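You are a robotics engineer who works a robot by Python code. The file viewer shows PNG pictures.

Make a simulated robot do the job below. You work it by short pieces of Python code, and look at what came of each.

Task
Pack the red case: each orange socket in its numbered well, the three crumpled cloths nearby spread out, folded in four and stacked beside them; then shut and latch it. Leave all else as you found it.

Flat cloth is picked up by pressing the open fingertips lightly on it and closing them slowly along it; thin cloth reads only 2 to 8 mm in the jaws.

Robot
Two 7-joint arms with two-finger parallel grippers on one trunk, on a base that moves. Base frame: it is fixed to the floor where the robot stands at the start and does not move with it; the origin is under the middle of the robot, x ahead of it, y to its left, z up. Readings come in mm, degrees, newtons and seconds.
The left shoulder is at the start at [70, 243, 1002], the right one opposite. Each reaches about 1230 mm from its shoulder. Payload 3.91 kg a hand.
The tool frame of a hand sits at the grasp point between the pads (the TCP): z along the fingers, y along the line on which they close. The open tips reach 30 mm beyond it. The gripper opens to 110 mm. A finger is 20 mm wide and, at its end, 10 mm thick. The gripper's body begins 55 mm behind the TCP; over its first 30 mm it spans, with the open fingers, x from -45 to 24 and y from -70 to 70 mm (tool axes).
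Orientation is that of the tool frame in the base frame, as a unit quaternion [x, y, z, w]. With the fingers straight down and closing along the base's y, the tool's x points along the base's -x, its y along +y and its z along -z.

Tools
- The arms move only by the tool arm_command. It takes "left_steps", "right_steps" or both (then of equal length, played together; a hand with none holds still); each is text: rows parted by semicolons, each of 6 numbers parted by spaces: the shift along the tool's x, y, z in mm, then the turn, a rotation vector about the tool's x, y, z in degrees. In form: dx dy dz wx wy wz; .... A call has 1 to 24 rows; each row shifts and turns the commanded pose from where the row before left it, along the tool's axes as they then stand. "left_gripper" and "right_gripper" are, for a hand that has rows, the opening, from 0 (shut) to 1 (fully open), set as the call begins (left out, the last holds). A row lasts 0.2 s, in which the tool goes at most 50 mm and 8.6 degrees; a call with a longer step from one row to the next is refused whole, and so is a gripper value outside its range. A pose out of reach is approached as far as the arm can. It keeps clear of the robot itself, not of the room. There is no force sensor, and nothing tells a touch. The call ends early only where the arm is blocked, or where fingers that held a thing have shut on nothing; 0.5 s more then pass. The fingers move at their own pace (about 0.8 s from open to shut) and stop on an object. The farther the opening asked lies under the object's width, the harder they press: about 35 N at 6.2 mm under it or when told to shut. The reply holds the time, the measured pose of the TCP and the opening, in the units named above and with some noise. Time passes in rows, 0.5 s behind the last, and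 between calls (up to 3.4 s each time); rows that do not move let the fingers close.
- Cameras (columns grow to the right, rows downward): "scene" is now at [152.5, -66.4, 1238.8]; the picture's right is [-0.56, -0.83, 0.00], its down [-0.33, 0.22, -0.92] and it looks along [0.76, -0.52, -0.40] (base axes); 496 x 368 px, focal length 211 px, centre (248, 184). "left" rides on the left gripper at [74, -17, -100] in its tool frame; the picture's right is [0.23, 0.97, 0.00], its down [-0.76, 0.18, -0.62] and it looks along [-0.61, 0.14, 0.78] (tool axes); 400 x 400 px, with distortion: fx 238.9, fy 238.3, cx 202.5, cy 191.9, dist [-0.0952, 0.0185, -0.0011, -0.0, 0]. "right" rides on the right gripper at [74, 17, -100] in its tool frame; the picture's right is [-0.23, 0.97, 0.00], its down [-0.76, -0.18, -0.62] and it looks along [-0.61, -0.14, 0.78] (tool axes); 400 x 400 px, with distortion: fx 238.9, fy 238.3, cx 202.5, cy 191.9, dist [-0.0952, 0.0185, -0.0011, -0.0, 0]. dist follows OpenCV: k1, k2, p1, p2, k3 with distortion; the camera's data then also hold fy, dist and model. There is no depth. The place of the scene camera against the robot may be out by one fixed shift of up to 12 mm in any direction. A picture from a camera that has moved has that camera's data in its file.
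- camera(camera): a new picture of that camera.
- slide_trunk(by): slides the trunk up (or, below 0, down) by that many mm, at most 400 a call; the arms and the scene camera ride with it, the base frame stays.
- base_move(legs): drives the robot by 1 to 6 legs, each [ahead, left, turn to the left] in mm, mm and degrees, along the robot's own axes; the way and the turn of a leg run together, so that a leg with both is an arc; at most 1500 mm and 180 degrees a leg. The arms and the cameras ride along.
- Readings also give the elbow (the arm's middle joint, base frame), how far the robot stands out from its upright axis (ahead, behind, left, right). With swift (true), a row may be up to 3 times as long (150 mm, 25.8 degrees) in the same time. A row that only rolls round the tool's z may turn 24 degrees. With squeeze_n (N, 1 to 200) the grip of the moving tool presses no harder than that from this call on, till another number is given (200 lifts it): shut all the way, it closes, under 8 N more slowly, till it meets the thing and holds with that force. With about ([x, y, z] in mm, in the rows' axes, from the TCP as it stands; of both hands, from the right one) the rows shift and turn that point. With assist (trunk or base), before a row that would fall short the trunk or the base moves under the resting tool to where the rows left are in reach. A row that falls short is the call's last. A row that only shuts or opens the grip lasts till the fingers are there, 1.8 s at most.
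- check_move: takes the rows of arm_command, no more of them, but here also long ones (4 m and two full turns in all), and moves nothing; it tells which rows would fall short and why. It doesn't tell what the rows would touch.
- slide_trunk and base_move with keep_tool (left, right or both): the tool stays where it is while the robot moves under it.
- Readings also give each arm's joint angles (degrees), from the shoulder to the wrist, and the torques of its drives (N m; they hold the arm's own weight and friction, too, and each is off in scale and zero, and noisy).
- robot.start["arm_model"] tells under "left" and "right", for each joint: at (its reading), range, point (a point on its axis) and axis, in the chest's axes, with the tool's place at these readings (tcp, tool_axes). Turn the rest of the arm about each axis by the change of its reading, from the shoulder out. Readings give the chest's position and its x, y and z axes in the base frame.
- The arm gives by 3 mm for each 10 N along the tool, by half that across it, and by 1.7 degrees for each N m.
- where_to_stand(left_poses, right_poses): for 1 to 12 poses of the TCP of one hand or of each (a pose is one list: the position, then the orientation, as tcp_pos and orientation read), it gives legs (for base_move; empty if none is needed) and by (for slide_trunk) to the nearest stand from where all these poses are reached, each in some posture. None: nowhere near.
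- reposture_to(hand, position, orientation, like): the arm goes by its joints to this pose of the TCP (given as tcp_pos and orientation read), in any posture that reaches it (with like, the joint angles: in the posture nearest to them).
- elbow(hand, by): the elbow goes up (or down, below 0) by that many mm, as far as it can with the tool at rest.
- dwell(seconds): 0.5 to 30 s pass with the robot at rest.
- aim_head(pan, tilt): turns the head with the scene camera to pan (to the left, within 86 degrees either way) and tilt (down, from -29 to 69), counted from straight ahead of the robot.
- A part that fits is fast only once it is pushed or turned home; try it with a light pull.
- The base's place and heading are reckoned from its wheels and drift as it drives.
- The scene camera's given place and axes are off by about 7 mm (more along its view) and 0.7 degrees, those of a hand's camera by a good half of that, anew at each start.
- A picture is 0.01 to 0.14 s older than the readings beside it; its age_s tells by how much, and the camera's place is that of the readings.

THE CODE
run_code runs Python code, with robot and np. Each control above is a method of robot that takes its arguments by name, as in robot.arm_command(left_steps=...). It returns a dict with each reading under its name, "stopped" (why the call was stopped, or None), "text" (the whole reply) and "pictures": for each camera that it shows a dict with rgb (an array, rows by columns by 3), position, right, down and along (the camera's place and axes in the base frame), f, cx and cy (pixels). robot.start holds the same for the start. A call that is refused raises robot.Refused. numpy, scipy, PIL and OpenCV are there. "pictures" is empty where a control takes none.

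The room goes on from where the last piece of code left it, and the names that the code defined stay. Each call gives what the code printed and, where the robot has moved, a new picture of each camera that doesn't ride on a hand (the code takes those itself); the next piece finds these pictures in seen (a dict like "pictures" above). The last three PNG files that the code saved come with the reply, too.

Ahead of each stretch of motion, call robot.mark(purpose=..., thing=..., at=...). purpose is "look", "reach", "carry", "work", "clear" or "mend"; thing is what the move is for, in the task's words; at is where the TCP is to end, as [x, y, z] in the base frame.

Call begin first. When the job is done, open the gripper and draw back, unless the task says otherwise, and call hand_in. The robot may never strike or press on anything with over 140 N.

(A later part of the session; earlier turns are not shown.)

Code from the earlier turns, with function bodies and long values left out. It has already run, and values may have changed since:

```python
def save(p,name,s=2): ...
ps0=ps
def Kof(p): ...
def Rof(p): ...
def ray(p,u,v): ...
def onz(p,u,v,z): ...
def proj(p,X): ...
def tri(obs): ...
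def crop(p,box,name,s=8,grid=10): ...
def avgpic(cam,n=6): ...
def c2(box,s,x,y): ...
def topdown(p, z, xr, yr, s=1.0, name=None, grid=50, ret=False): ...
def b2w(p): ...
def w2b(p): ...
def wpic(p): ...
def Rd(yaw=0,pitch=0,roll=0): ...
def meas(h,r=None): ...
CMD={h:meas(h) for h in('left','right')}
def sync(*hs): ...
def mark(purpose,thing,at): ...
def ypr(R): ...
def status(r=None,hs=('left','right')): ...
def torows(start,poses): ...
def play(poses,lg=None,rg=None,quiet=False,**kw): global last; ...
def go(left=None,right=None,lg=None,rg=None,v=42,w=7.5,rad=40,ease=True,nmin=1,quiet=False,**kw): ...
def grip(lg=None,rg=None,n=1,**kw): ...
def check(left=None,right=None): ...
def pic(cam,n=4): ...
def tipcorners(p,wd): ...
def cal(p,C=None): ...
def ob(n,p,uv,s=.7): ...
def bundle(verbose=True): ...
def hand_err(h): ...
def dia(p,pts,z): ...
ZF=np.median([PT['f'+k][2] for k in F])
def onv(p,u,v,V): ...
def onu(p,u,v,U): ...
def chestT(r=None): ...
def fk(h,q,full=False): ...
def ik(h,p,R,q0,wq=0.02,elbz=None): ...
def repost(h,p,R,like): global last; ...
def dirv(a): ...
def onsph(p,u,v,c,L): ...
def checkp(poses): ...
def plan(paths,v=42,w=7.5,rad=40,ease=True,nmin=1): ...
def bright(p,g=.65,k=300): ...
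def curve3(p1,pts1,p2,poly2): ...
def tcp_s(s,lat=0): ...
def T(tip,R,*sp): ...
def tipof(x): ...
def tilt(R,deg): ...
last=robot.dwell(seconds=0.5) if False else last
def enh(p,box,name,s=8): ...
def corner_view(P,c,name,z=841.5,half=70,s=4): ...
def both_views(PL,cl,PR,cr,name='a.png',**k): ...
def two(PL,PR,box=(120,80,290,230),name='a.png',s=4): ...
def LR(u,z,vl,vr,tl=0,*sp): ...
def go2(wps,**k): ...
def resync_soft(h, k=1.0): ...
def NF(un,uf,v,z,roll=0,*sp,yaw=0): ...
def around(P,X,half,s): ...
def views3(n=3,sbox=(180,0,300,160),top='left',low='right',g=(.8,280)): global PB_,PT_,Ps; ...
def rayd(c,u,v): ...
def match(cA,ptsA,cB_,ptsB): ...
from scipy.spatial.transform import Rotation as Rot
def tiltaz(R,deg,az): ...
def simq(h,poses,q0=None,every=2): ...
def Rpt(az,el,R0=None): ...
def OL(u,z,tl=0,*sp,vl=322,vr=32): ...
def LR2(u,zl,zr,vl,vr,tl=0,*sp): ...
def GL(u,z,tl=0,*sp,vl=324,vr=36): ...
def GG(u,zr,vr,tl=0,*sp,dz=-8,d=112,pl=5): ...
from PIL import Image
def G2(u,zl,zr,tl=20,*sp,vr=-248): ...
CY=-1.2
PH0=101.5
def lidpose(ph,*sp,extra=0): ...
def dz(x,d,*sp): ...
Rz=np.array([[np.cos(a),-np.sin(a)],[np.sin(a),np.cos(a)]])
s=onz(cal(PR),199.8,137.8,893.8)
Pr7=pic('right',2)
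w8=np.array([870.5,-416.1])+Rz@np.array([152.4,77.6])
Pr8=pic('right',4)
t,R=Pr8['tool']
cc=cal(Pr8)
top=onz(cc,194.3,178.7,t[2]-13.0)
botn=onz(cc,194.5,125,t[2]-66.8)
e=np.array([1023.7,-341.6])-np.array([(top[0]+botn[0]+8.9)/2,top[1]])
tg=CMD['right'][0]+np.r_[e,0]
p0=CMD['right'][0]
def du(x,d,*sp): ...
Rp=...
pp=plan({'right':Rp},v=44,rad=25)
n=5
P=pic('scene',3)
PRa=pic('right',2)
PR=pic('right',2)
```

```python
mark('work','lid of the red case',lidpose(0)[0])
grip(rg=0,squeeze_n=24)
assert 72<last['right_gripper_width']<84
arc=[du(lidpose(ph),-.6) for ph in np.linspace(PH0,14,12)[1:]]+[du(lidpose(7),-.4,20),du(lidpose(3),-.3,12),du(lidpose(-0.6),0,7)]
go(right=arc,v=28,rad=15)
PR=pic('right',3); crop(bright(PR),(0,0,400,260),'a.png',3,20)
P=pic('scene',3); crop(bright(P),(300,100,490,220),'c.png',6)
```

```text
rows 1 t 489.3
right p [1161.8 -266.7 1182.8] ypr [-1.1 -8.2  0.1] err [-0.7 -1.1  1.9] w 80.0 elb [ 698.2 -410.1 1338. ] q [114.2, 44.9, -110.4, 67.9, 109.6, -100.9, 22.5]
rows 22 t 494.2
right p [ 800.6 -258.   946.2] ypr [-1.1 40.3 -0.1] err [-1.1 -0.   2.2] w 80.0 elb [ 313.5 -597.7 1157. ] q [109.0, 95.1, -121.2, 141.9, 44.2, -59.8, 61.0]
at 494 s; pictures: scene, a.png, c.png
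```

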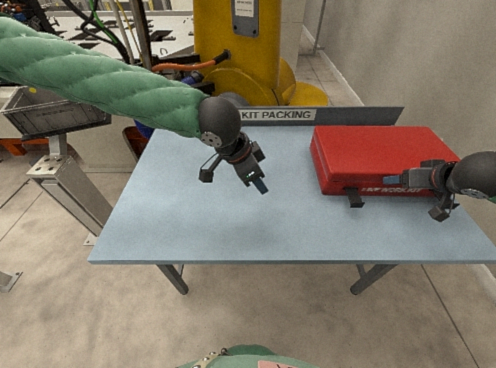

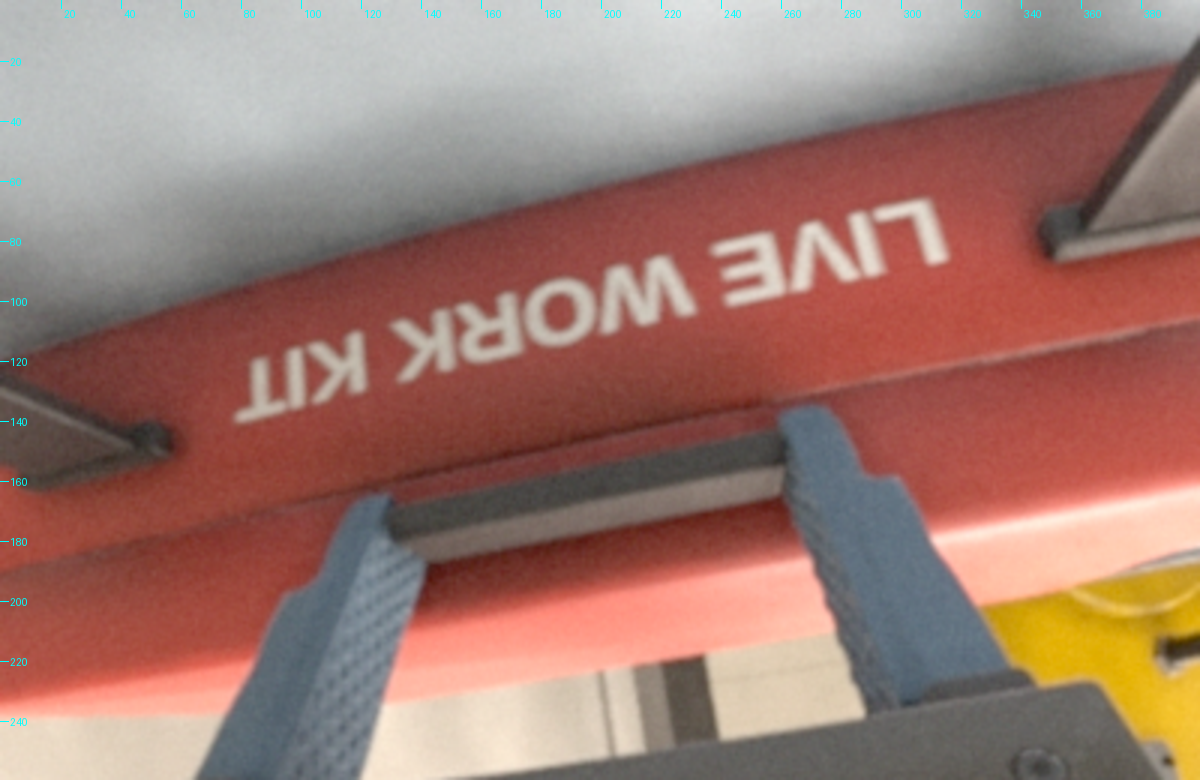

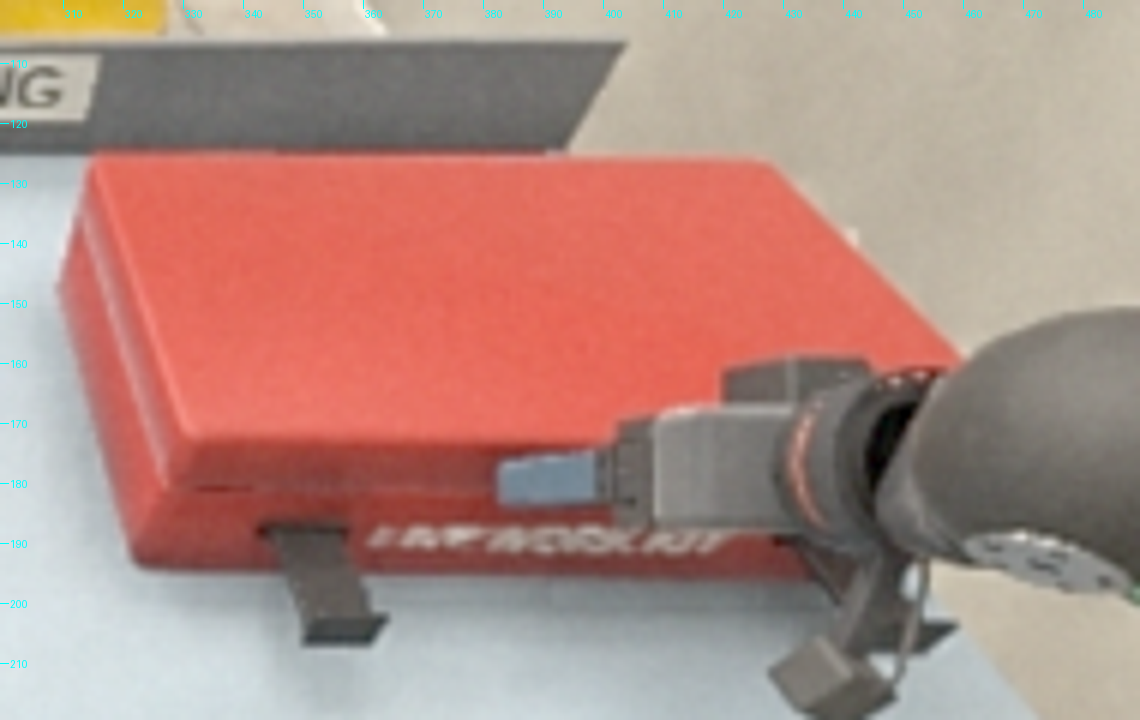

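```python
LH={'left':np.array([827.6,-128.7,885.]),'right':np.array([822.1,-388.,885.])}
OFF={'left':np.array([0,0,-1.]),'right':np.array([1.3,0,-2.8])}
RC=Rot.from_euler('z',CY,degrees=True)
def latch(h,th,*sp,back=0,r=63.5,lat=-2.5,ov=6,tl=42):
    a=np.radians(th); p=np.array([-r*np.cos(a)+lat*np.sin(a),0,r*np.sin(a)+lat*np.cos(a)])
    R=RC*tilt(Rd(0),tl); return T(LH[h]+OFF[h]+RC.apply(p)+R.apply([0,0,ov-back]),R,*sp)
for h in LH:
    for th in (0,45,90):
        p,R=latch(h,th)[:2]; q,e1,e2,el=ik(h,p,R,last[h+'_joint angles']); print(h,th,np.round(tipof((p,R)),1),np.round(q),e1,np.round(el))
Lp=[T((775,130,975),Rd(-62,25)),T((770,20,985),Rd(-30,32)),T((745,-100,950),Rd(-5,40)),latch('left',0,back=38)]
Rp=[dz(lidpose(0,extra=24),2),T((765,-300,965),tilt(Rd(-1),34)),T((740,-375,945),tilt(Rd(-1),40)),latch('right',0,back=38)]
pp=plan({'left':Lp,'right':Rp},v=42,rad=25); print(len(pp['left'])); checkp(pp)
simq('right',pp['right'],last['right_joint angles'],2);simq('left',pp['left'],last['left_joint angles'],2)
```

```text
left 0 [ 768.1 -127.5  877. ] [  93.  -11. -108.  111.   51.  -95.  125.] 0.0 [ 839.  297. 1201.]
left 45 [ 785.  -127.8  922.7] [  99.  -10. -106.  111.   56.  -92.  124.] 0.0 [ 835.  302. 1257.]
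left 90 [ 829.1 -128.7  943. ] [ 102.   -8. -106.  108.   58.  -89.  120.] 0.0 [ 836.  319. 1277.]
right 0 [ 763.9 -386.8  875.2] [ 102.  112. -119.  135.   48.  -46.   40.] 0.0 [ 162. -573. 1127.]
right 45 [ 780.8 -387.1  920.9] [ 106.  111. -115.  135.   55.  -51.   37.] 0.0 [ 173. -575. 1122.]
right 90 [ 824.9 -388.   941.2] [ 109.  106. -116.  132.   57.  -52.   38.] 0.0 [ 220. -587. 1129.]
12
every row is in reach
0 [ 109.   95. -121.  142.   46.  -60.   60.] 0.0 0.0 [ 312. -598. 1157.]
2 [ 110.   99. -118.  143.   52.  -63.   54.] 0.0 0.0 [ 280. -596. 1147.]
4 [ 111.  102. -115.  143.   58.  -65.   48.] 0.0 0.0 [ 251. -593. 1137.]
6 [ 111.  107. -114.  142.   61.  -65.   43.] 0.0 0.0 [ 214. -585. 1123.]
8 [ 110.  113. -114.  141.   60.  -60.   36.] 0.0 0.0 [ 160. -569. 1105.]
10 [ 109.  117. -118.  139.   56.  -53.   33.] 0.0 0.0 [ 125. -555. 1094.]
11 [ 109.  117. -120.  138.   53.  -51.   33.] 0.0 0.0 [ 121. -554. 1091.]
0 [ 109.   33. -111.  135.   78.  -51.   39.] 0.0 0.0 [ 760.  701. 1324.]
2 [ 108.   27. -108.  135.   70.  -57.   62.] 0.0 0.0 [ 788.  646. 1327.]
4 [ 107.   19. -106.  133.   64.  -65.   83.] 0.0 0.0 [ 815.  578. 1324.]
6 [ 106.   10. -104.  130.   60.  -75.  101.] 0.0 0.0 [ 834.  490. 1319.]
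8 [ 104.   -2. -105.  123.   59.  -86.  117.] 0.0 0.0 [ 839.  379. 1303.]
10 [ 101.  -11. -107.  116.   58.  -93.  128.] 0.0 0.0 [ 830.  291. 1270.]
11 [ 100.  -13. -108.  114.   57.  -93.  130.] 0.0 0.0 [ 828.  276. 1260.]
at 494 s; pictures: scene
```

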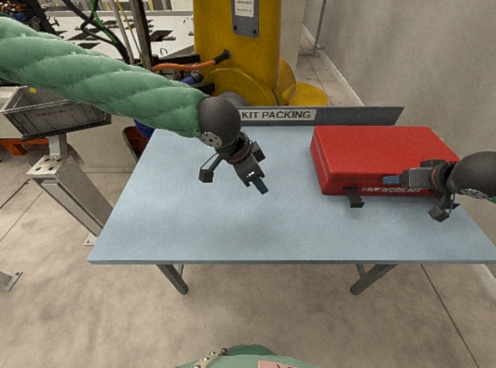

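```python
Image.fromarray(ps0['rgb'].astype('uint8')).resize((992,736)).save('a.png')
W0=wpic(ps0); 
for p in [(120,-620,1090),(200,-650,1090),(120,-620,0),(200,-650,500)]: print(p,proj(W0,np.array(p,float))*2)
```

```text
(120, -620, 1090) [[976.2 372. ]]
(200, -650, 1090) [[867.5 340.7]]
(120, -620, 0) [[714.4 894.7]]
(200, -650, 500) [[737.2 687.5]]
at 494 s; pictures: a.png
```

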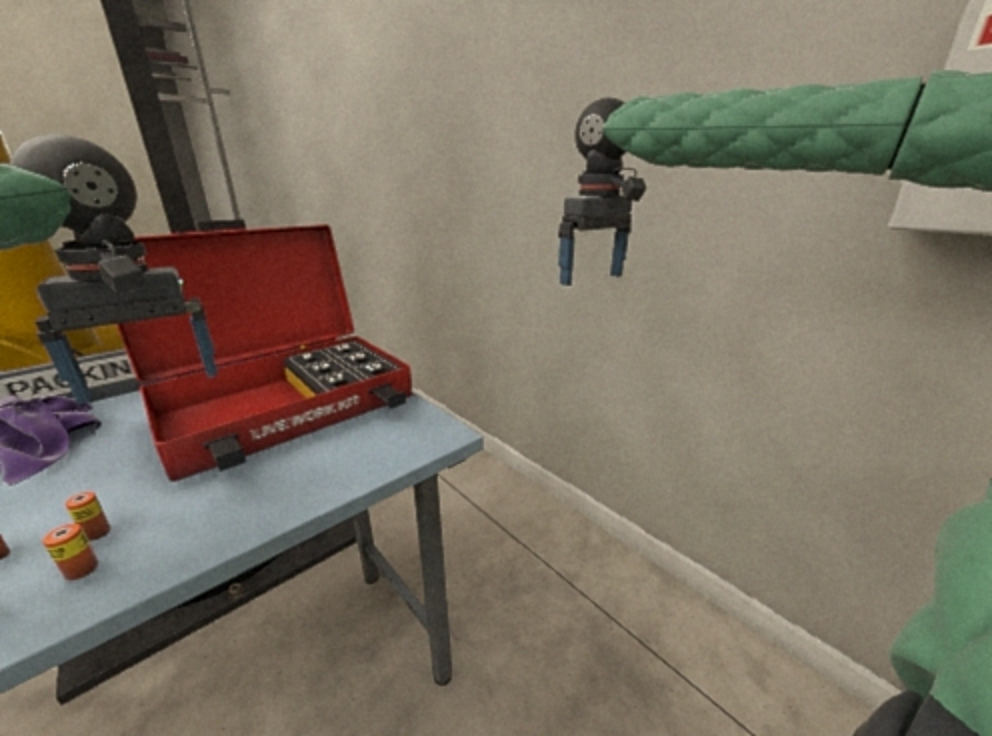

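```python
mark('clear','lid of the red case',Rp[0][0])
grip(rg=98,squeeze_n=200,quiet=True)
n=3
play({h:pp[h][:n] for h in pp},quiet=True)
mark('reach','latches of the red case',Rp[-1][0])
play({h:pp[h][n:] for h in pp},lg=54,rg=54)
PL=pic('left',3);PR=pic('right',3);P=pic('scene',3)
crop(bright(PL),(110,50,310,220),'a.png',5); crop(bright(PR),(100,50,300,220),'b.png',5)
```

```text
rows 9 t 498.9
left p [ 722.5 -126.6  928.6] ypr [-1.4 41.9  0.1] err [-0.2 -0.1  1. ] w 53.9 elb [ 826.   277.4 1272. ] q [101.3, -13.0, -108.3, 115.2, 57.6, -92.9, 130.8]
right p [ 716.6 -386.1  928.1] ypr [-1.5 41.9 -0. ] err [-1.9 -0.3  2.3] w 53.9 elb [ 114.1 -548.  1078. ] q [111.9, 118.7, -120.5, 139.7, 53.5, -53.7, 32.5]
at 499 s; pictures: scene, a.png, b.png
```

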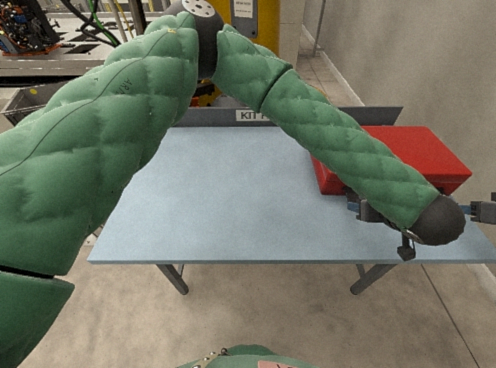

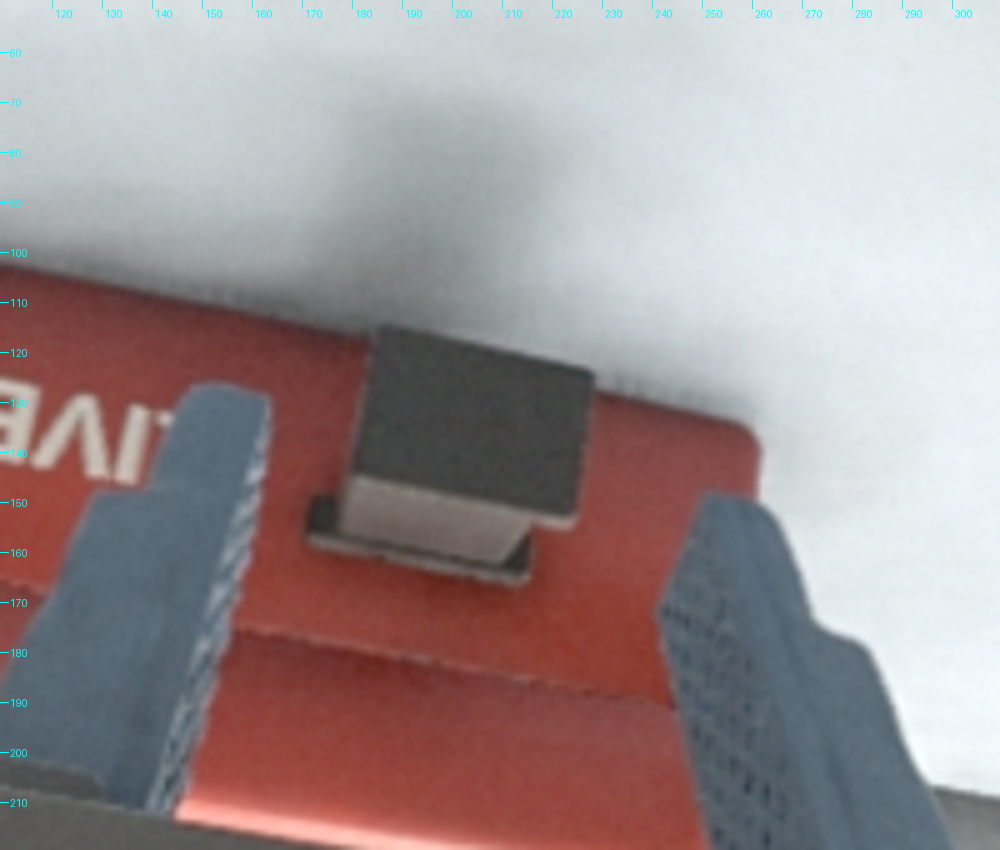

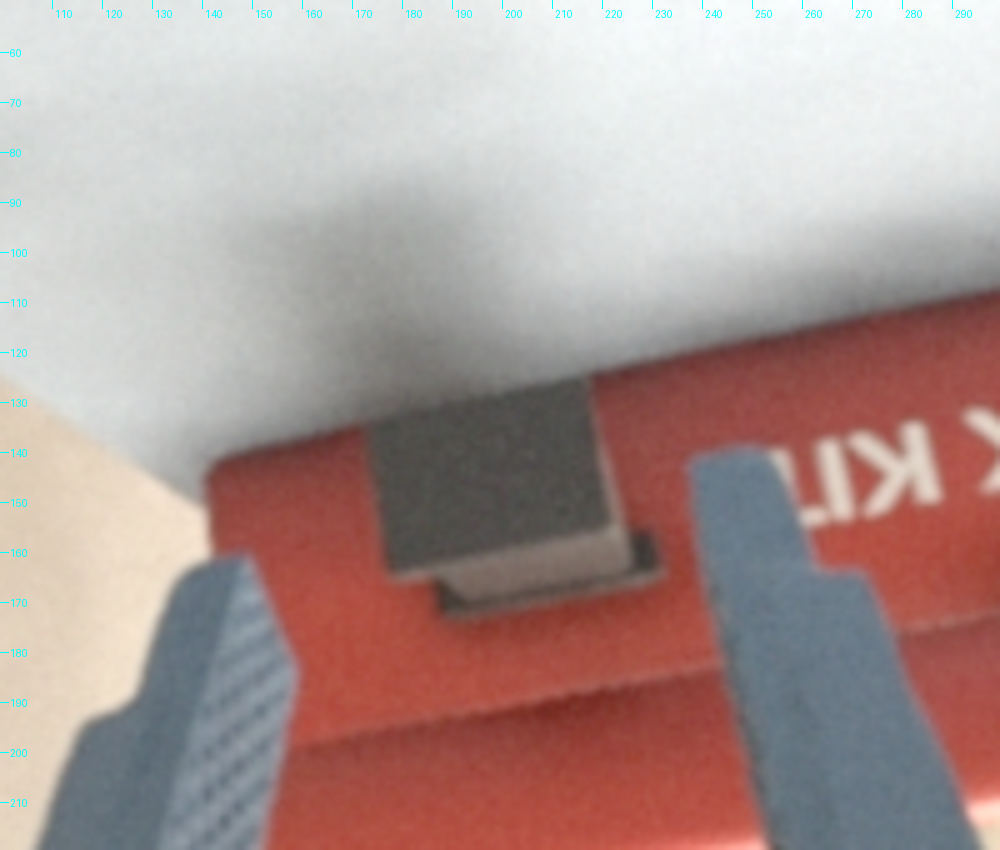

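```python
cl,cr=cal(PL),cal(PR)
for u in (761,762.5):
    print('L',u,[np.round(onu(cl,*q,u),1) for q in [(185.5,114),(228.7,124),(180,144.3),(225,152.5)]])
for u in (755.5,757):
    print('R',u,[np.round(onu(cr,*q,u),1) for q in [(172.7,134),(217,125),(177,163.3),(222.3,154.3)]])
print('L block',[np.round(onu(cl,*q,824),1) for q in [(171.5,148.5),(171,156),(215.5,164)]])
print('R block',[np.round(onu(cr,*q,818.5),1) for q in [(230.5,156),(232,163),(187,171.5)]])
print('L seam',onu(cl,200,183,830),'lid top',onu(cl,180,218,831),'bottom',onz(cl,140,109,840),onz(cl,245,132,840))
print('R seam',onu(cr,200,190,824.5),'bottom',onz(cr,150,139.5,840),onz(cr,260,115.5,840))
```

```text
L 761 [array([ 761. , -142.3,  875.1]), array([ 761. , -109.9,  875.8]), array([ 761. , -142.3,  898.7]), array([ 761. , -109.7,  898.2])]
L 762.5 [array([ 762.5, -142.3,  874.3]), array([ 762.5, -109.6,  875. ]), array([ 762.5, -142.3,  898.1]), array([ 762.5, -109.4,  897.6])]
R 755.5 [array([ 755.5, -402.9,  874. ]), array([ 755.5, -369.7,  874.9]), array([ 755.5, -402.8,  896.8]), array([ 755.5, -369.7,  897.1])]
R 757 [array([ 757. , -403.3,  873.4]), array([ 757. , -369.8,  874.2]), array([ 757. , -403.1,  896.3]), array([ 757. , -369.8,  896.6])]
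L block [array([ 824. , -150.1,  881.6]), array([ 824. , -149.2,  889.1]), array([ 824. , -105.2,  888.7])]
R block [array([ 818.5, -365.7,  880.8]), array([ 818.5, -365.5,  887.9]), array([ 818.5, -410.2,  887.4])]
L seam [ 830.  -116.7  909. ] lid top [ 831.  -130.4  946.1] bottom [ 838.9 -190.8  840. ] [842.  -74.6 840. ]
R seam [ 824.5 -401.3  907. ] bottom [ 830.5 -448.9  840. ] [ 832.9 -328.4  840. ]
at 499 s; pictures: none, as the robot has not moved
```

```python
LH['left'][1]=-127.4; OFF['right']=np.array([1.7,0.3,-2.3])
def both(th,*sp,**k): return (latch('left',th,*sp,**k),latch('right',th,*sp,**k))
go2([both(0,16)],quiet=True,lg=48,rg=48)
mark('work','latches of the red case',both(90)[1][0])
grip(lg=0,rg=0,squeeze_n=22)
PL=pic('left',2);PR=pic('right',2); two(PL,PR,(130,100,280,220),'a.png',5)
```

```text
rows 1 t 501.8
left p [ 748.4 -126.2  900.2] ypr [-1.5 41.9  0.3] err [ 0.3 -0.5  0.9] w 33.8 elb [ 830.8  283.9 1255. ] q [99.4, -12.4, -111.0, 112.7, 55.0, -90.5, 129.4]
right p [ 742.4 -386.2  900.3] ypr [-1.7 41.8  0.2] err [-1.9 -0.1  2.3] w 33.8 elb [ 145.7 -560.9 1082. ] q [113.4, 115.0, -125.9, 136.7, 49.4, -51.0, 36.0]
at 502 s; pictures: scene, a.png
```

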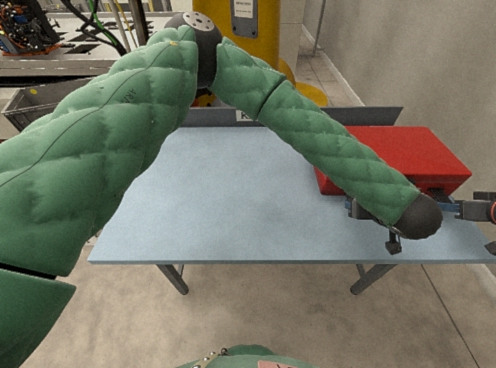

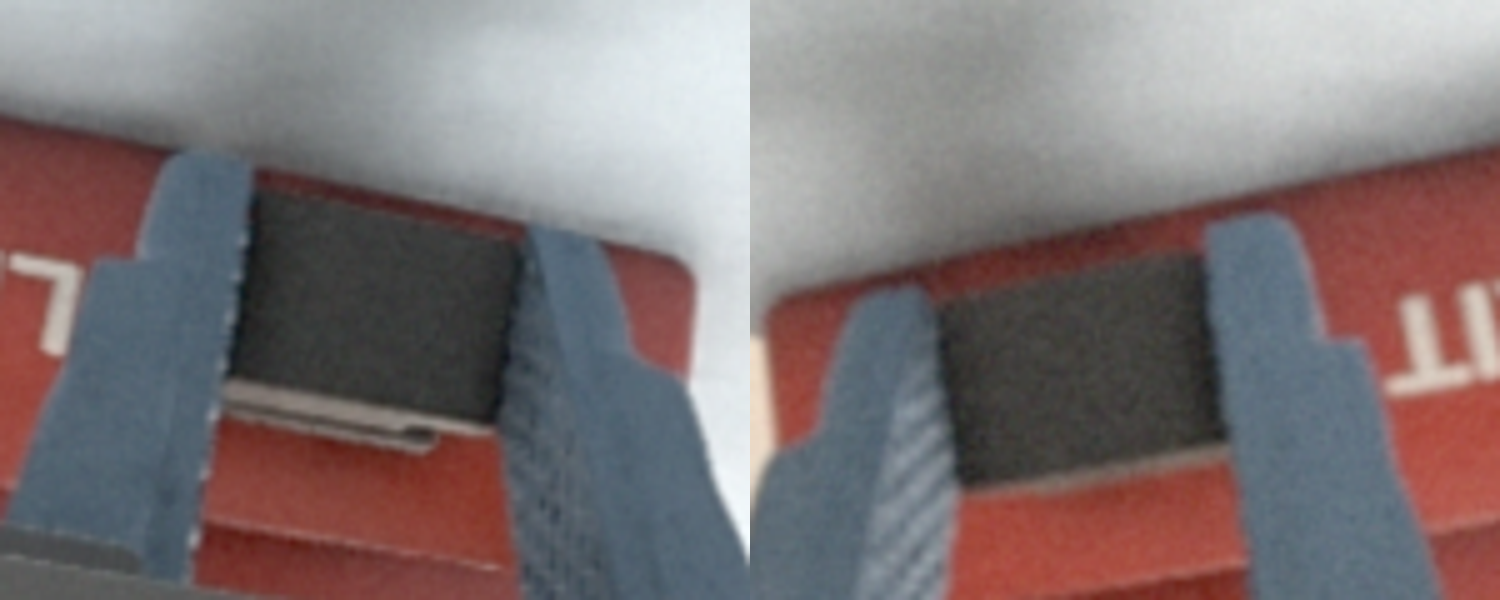

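```python
go2([both(th) for th in (14,28,42,56,70)],v=11,rad=6)
PL=pic('left',2);PR=pic('right',2); two(PL,PR,(100,40,300,220),'a.png',4)
```

```text
rows 9 t 504.1
left p [ 787.7 -127.   960.1] ypr [-1.3 41.8 -0.1] err [ 0.2 -0.5 -0.6] w 33.8 elb [ 832.3  312.9 1291. ] q [103.0, -9.0, -106.9, 111.5, 58.2, -89.3, 123.6]
right p [ 781.  -387.1  959.5] ypr [-1.5 41.2  0.2] err [-2.7 -0.2  0.1] w 33.8 elb [ 190.2 -576.5 1101. ] q [115.2, 110.0, -119.8, 135.2, 56.8, -56.5, 35.8]
at 504 s; pictures: scene, a.png
```

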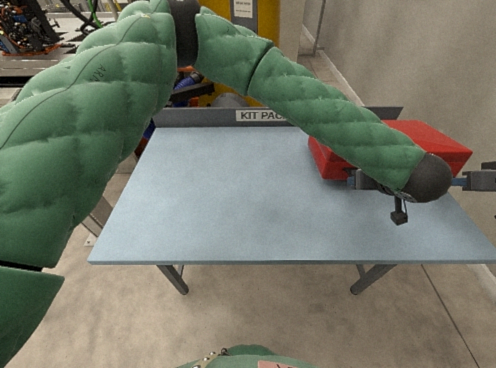

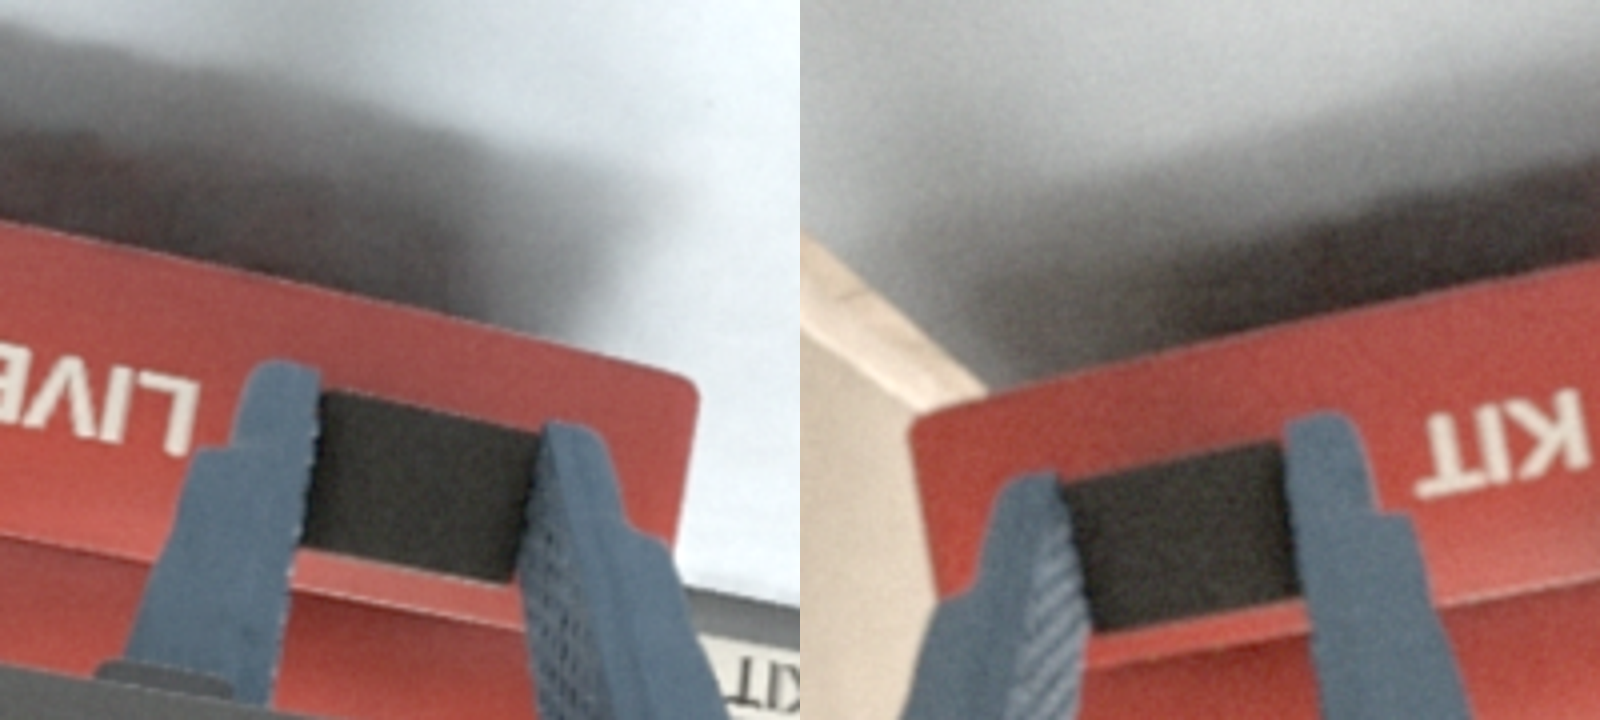

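```python
P=pic('scene',2); crop(bright(P),(290,100,496,230),'b.png',5)
mark('mend','red case',both(0)[1][0])
go2([both(th) for th in (56,42,28,14)]+[both(0,7)],v=11,rad=6)
PL=pic('left',2);PR=pic('right',2); two(PL,PR,(100,40,300,220),'a.png',4)
```

```text
rows 9 t 506.2
left p [ 746.4 -126.   902.1] ypr [-0.9 43.   0. ] err [-1.7 -0.3  2.8] w 33.8 elb [ 830.4  280.9 1256. ] q [99.5, -12.7, -111.1, 112.9, 54.2, -91.4, 130.3]
right p [ 741.6 -386.   902.8] ypr [-1.2 42.8  0.2] err [-2.7  0.1  4.8] w 33.8 elb [ 142.9 -559.6 1085. ] q [112.7, 115.3, -125.5, 136.8, 49.0, -49.8, 35.8]
at 506 s; pictures: scene, b.png, a.png
```

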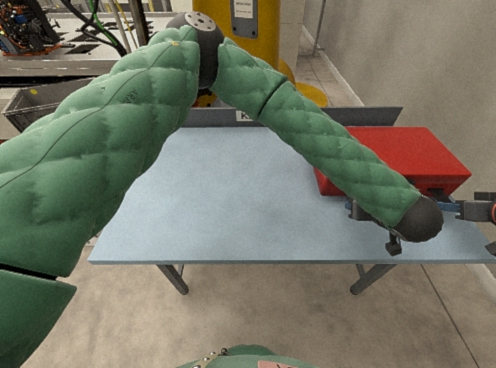

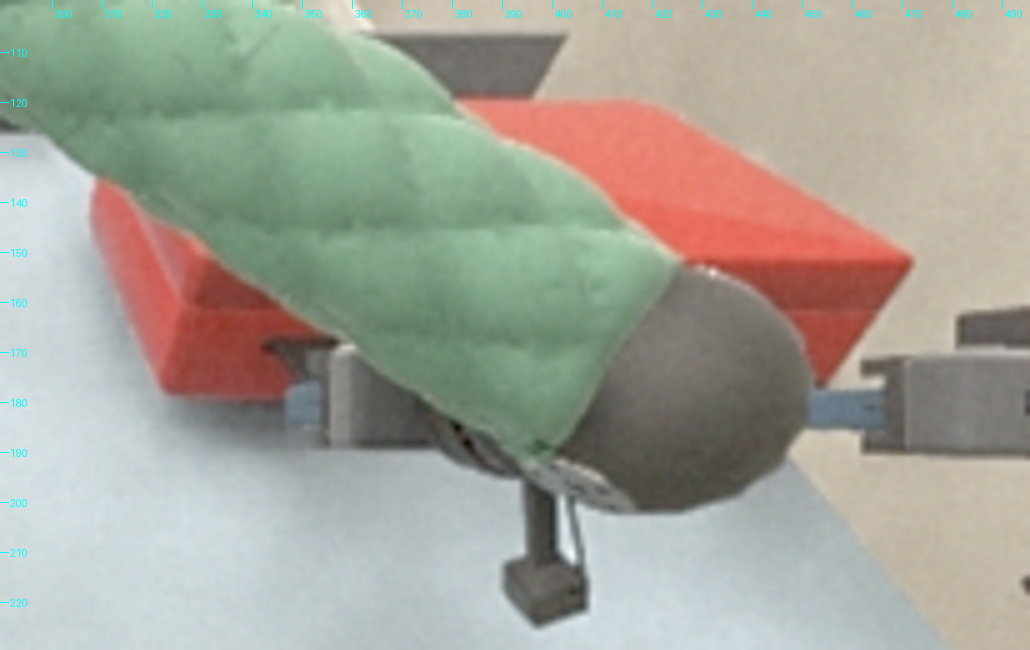

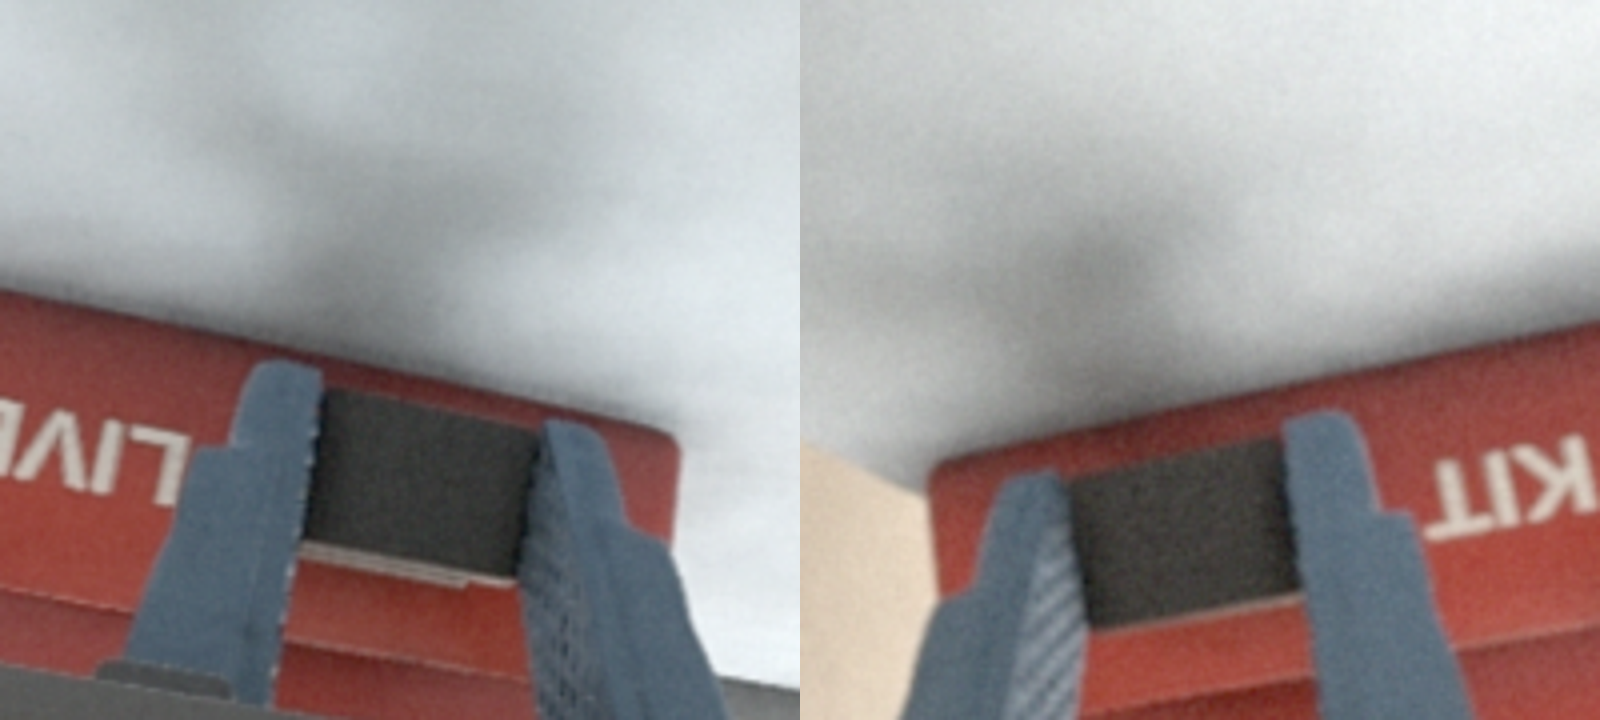

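```python
mark('clear','right latch',latch('right',0,back=38)[0])
grip(rg=50,squeeze_n=200,quiet=True)
Rp=[latch('right',0,20,back=34),T((760,-365,965),tilt(Rd(-1),28)),T((850,-310,995),tilt(Rd(-1),5)),T((875,-300,965),Rd(-1),22),T((875,-300,947),Rd(-1),9),T((875,-300,936),Rd(-1),4)]
pp=plan({'right':Rp},v=40,rad=15); print(len(pp['right'])); checkp(pp)
n=3
play({'right':pp['right'][:n]},quiet=True)
mark('work','hold the red case down by its lid',Rp[-1][0])
play({'right':pp['right'][n:]},rg=0)
PR=pic('right',2); crop(bright(PR),(0,0,400,260),'a.png',3,20)
```

```text
15
every row is in reach
rows 12 t 510.8
right p [ 873.4 -300.3  974.4] ypr [-1.3 -0.  -0.1] err [-1.6 -0.3  8.4] w 0.0 elb [ 456.8 -579.  1215. ] q [110.2, 78.8, -113.6, 118.4, 91.1, -84.9, 40.5]
at 511 s; pictures: scene, a.png
```

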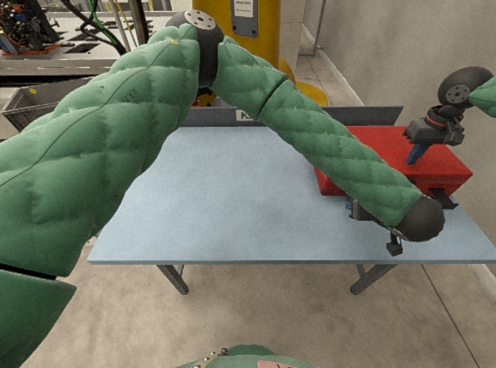

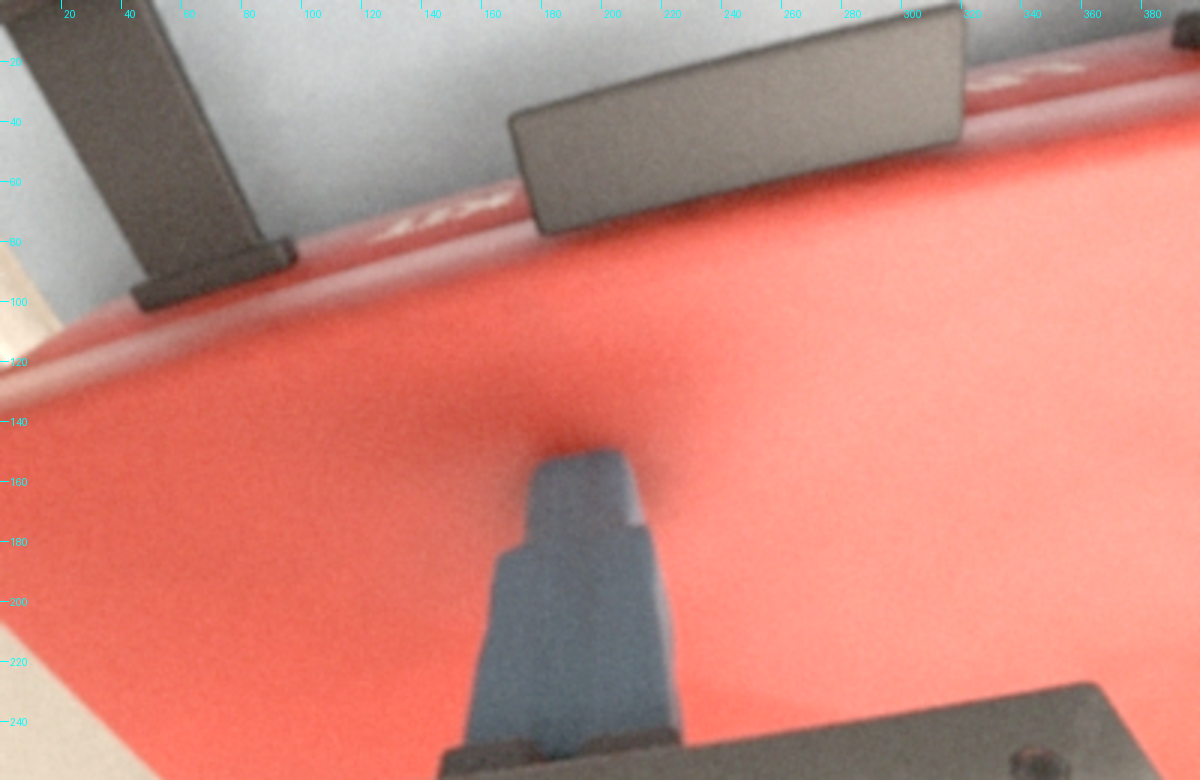

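```python
cr=cal(PR); print('R block',[np.round(onz(cr,*q,889),1) for q in [(44,96),(48,103),(98.5,86),(95,79)]],'tab',[np.round(onz(cr,*q,931),1) for q in [(169.5,39),(180,78),(320,46),(321,1)]])
mark('work','left latch of the red case',latch('left',90)[0])
go(left=[latch('left',th) for th in (12,25)],v=9,rad=6,lg=0,squeeze_n=15)
status()
PL=pic('left',2); crop(bright(PL),(100,40,300,220),'a.png',4)
P=pic('scene',2); crop(bright(P),(290,100,496,230),'b.png',4)
```

```text
R block [array([ 818.1, -406.1,  889. ]), array([ 823.7, -406.4,  889. ]), array([ 823.6, -361.2,  889. ]), array([ 818.4, -361.3,  889. ])] tab [array([ 805.7, -295.3,  931. ]), array([ 825.4, -295.8,  931. ]), array([ 826.8, -220. ,  931. ]), array([ 806.7, -219.8,  931. ])]
rows 5 t 512.1
left p [ 753.2 -125.8  926.1] ypr [-1.  42.1  0. ] err [ 0.2  0.  -0.3] w 34.1 elb [ 829.4  289.1 1272. ] q [101.3, -11.7, -109.0, 113.2, 56.6, -91.1, 128.6]
left p [ 753.2 -125.8  926.1] ypr [-1.  42.1  0. ] err [ 0.2  0.  -0.3] w 34.1 elb [ 829.4  289.1 1272. ] q [101.3, -11.7, -109.0, 113.2, 56.6, -91.1, 128.6]
right p [ 873.5 -300.1  974.4] ypr [-1.3 -0.1  0. ] err [-1.5 -0.1  8.4] w 0.0 elb [ 456.8 -579.  1216. ] q [110.2, 78.9, -113.6, 118.4, 91.1, -84.9, 40.5]
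at 512 s; pictures: scene, a.png, b.png
```

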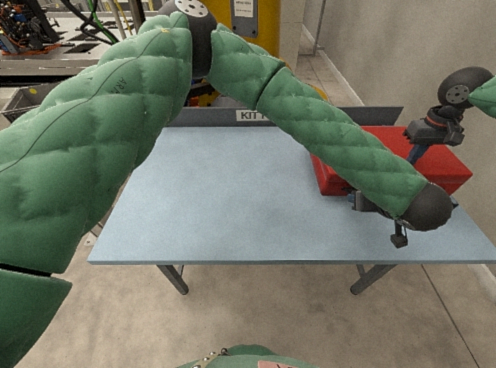

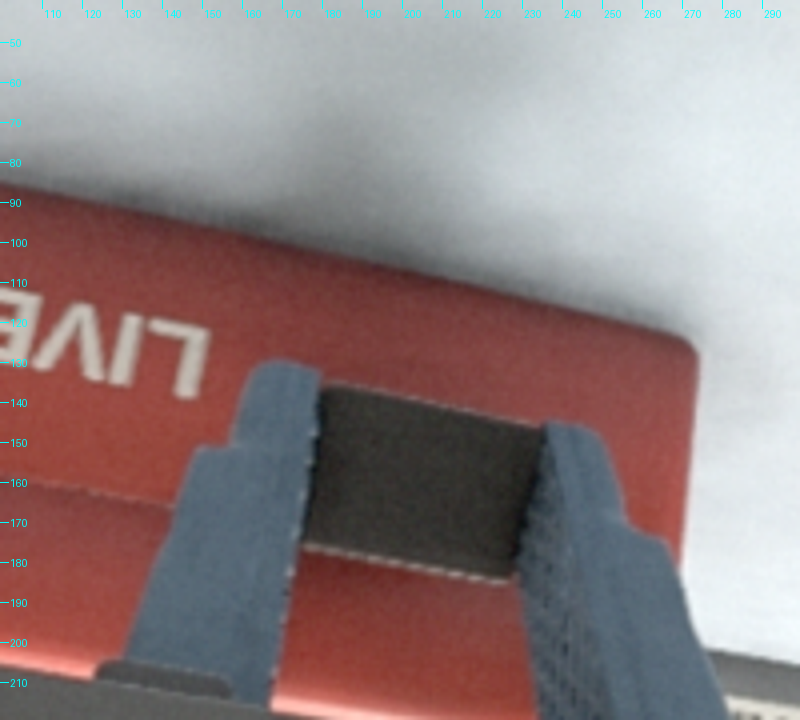

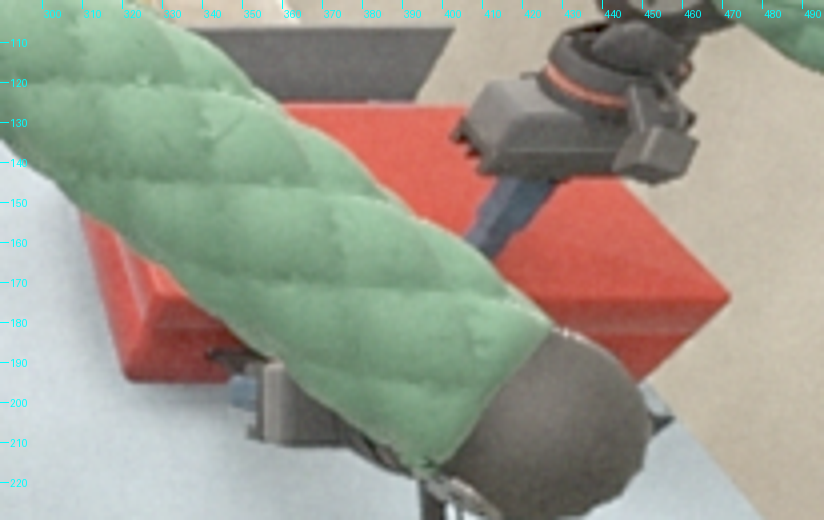

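```python
LH['left'][0]=827.0
go(left=[latch('left',th) for th in (38,51,64,77)],v=10,rad=6)
status()
PL=pic('left',3); crop(bright(PL),(130,70,290,220),'a.png',6)
P=pic('scene',2); crop(bright(P),(290,100,496,230),'b.png',4)
PR=pic('right',2); crop(bright(PR),(200,0,400,150),'c.png',4)
```

```text
rows 7 t 514.0
left p [ 794.5 -126.6  962.2] ypr [-1.  41.4  0.1] err [ 0.3  0.1 -0.9] w 33.8 elb [ 832.6  314.9 1292. ] q [103.2, -8.9, -106.7, 110.8, 59.0, -89.0, 123.0]
left p [ 794.5 -126.6  962.2] ypr [-1.  41.4  0.1] err [ 0.3  0.1 -0.9] w 33.8 elb [ 832.6  314.9 1292. ] q [103.2, -8.9, -106.7, 110.8, 59.0, -89.0, 123.0]
right p [ 873.5 -300.1  974.4] ypr [-1.3 -0.1  0. ] err [-1.5 -0.1  8.4] w 0.0 elb [ 456.8 -579.  1215. ] q [110.2, 78.9, -113.6, 118.4, 91.1, -84.8, 40.5]
at 514 s; pictures: scene, a.png, b.png, c.png
```

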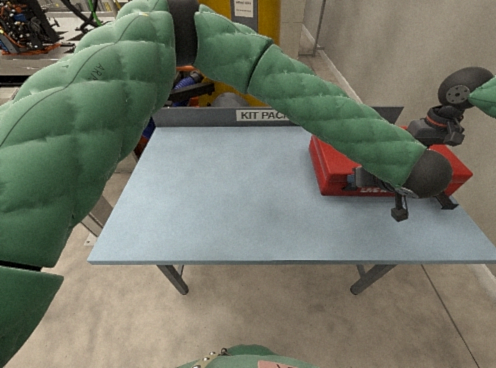

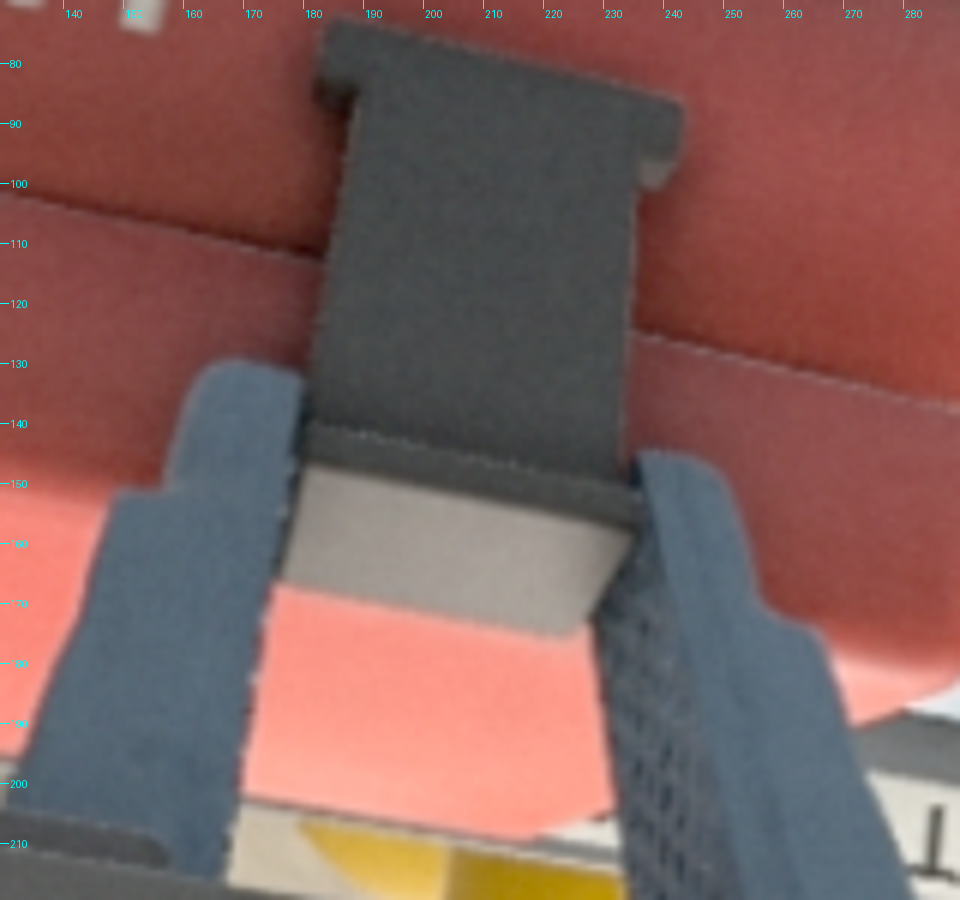

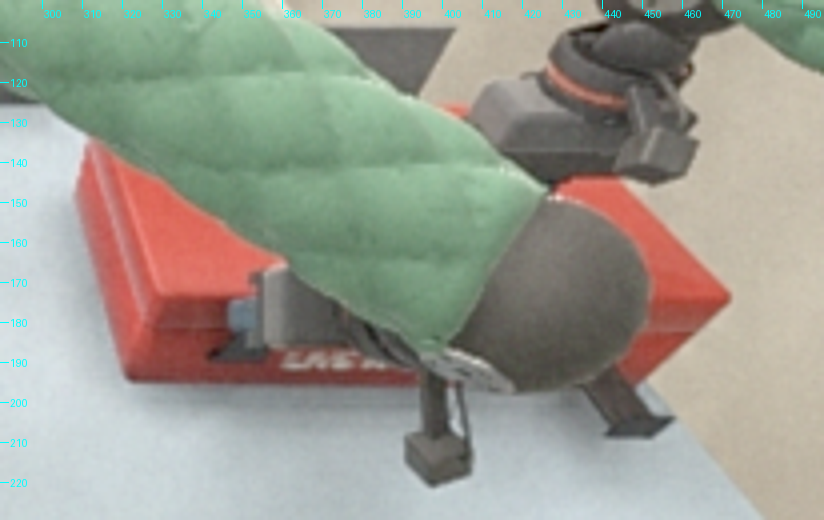

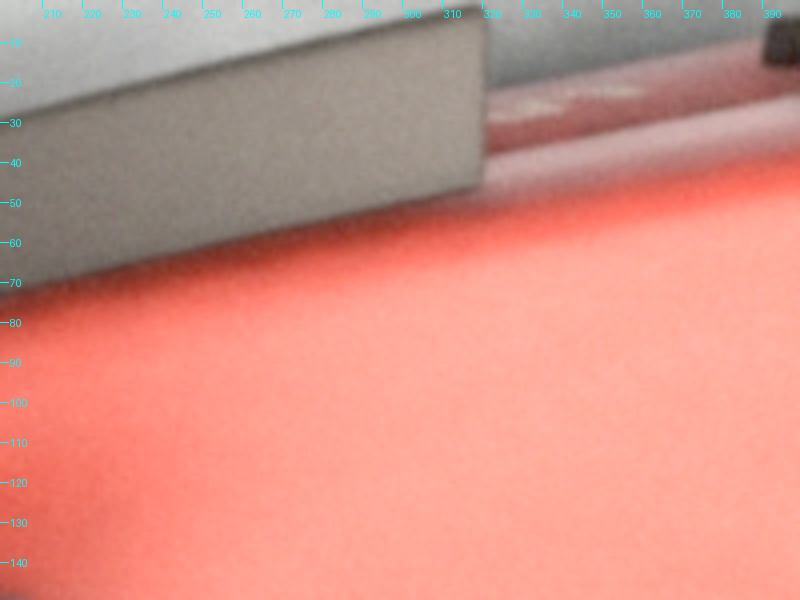

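```python
go(left=[latch('left',85),latch('left',93)],v=5,rad=3)
status()
PL=pic('left',3); crop(bright(PL),(130,70,290,220),'a.png',6)
cl=cal(PL)
```

```text
rows 5 t 515.4
left p [ 808.8 -126.6  965. ] ypr [-1.5 41.3  0.2] err [-3.   0.5 -0.4] w 33.8 elb [ 833.3  320.8 1295. ] q [103.4, -8.2, -106.8, 109.8, 58.8, -87.7, 121.2]
left p [ 808.8 -126.6  965. ] ypr [-1.5 41.3  0.2] err [-3.   0.5 -0.4] w 33.8 elb [ 833.3  320.8 1295. ] q [103.4, -8.2, -106.8, 109.8, 58.8, -87.7, 121.2]
right p [ 874.9 -300.3  974.5] ypr [-1.4 -0.  -0.1] err [-0.1 -0.3  8.5] w 0.0 elb [ 457.8 -579.1 1216. ] q [110.1, 78.8, -113.6, 118.3, 91.0, -84.7, 40.5]
at 515 s; pictures: scene, a.png
```

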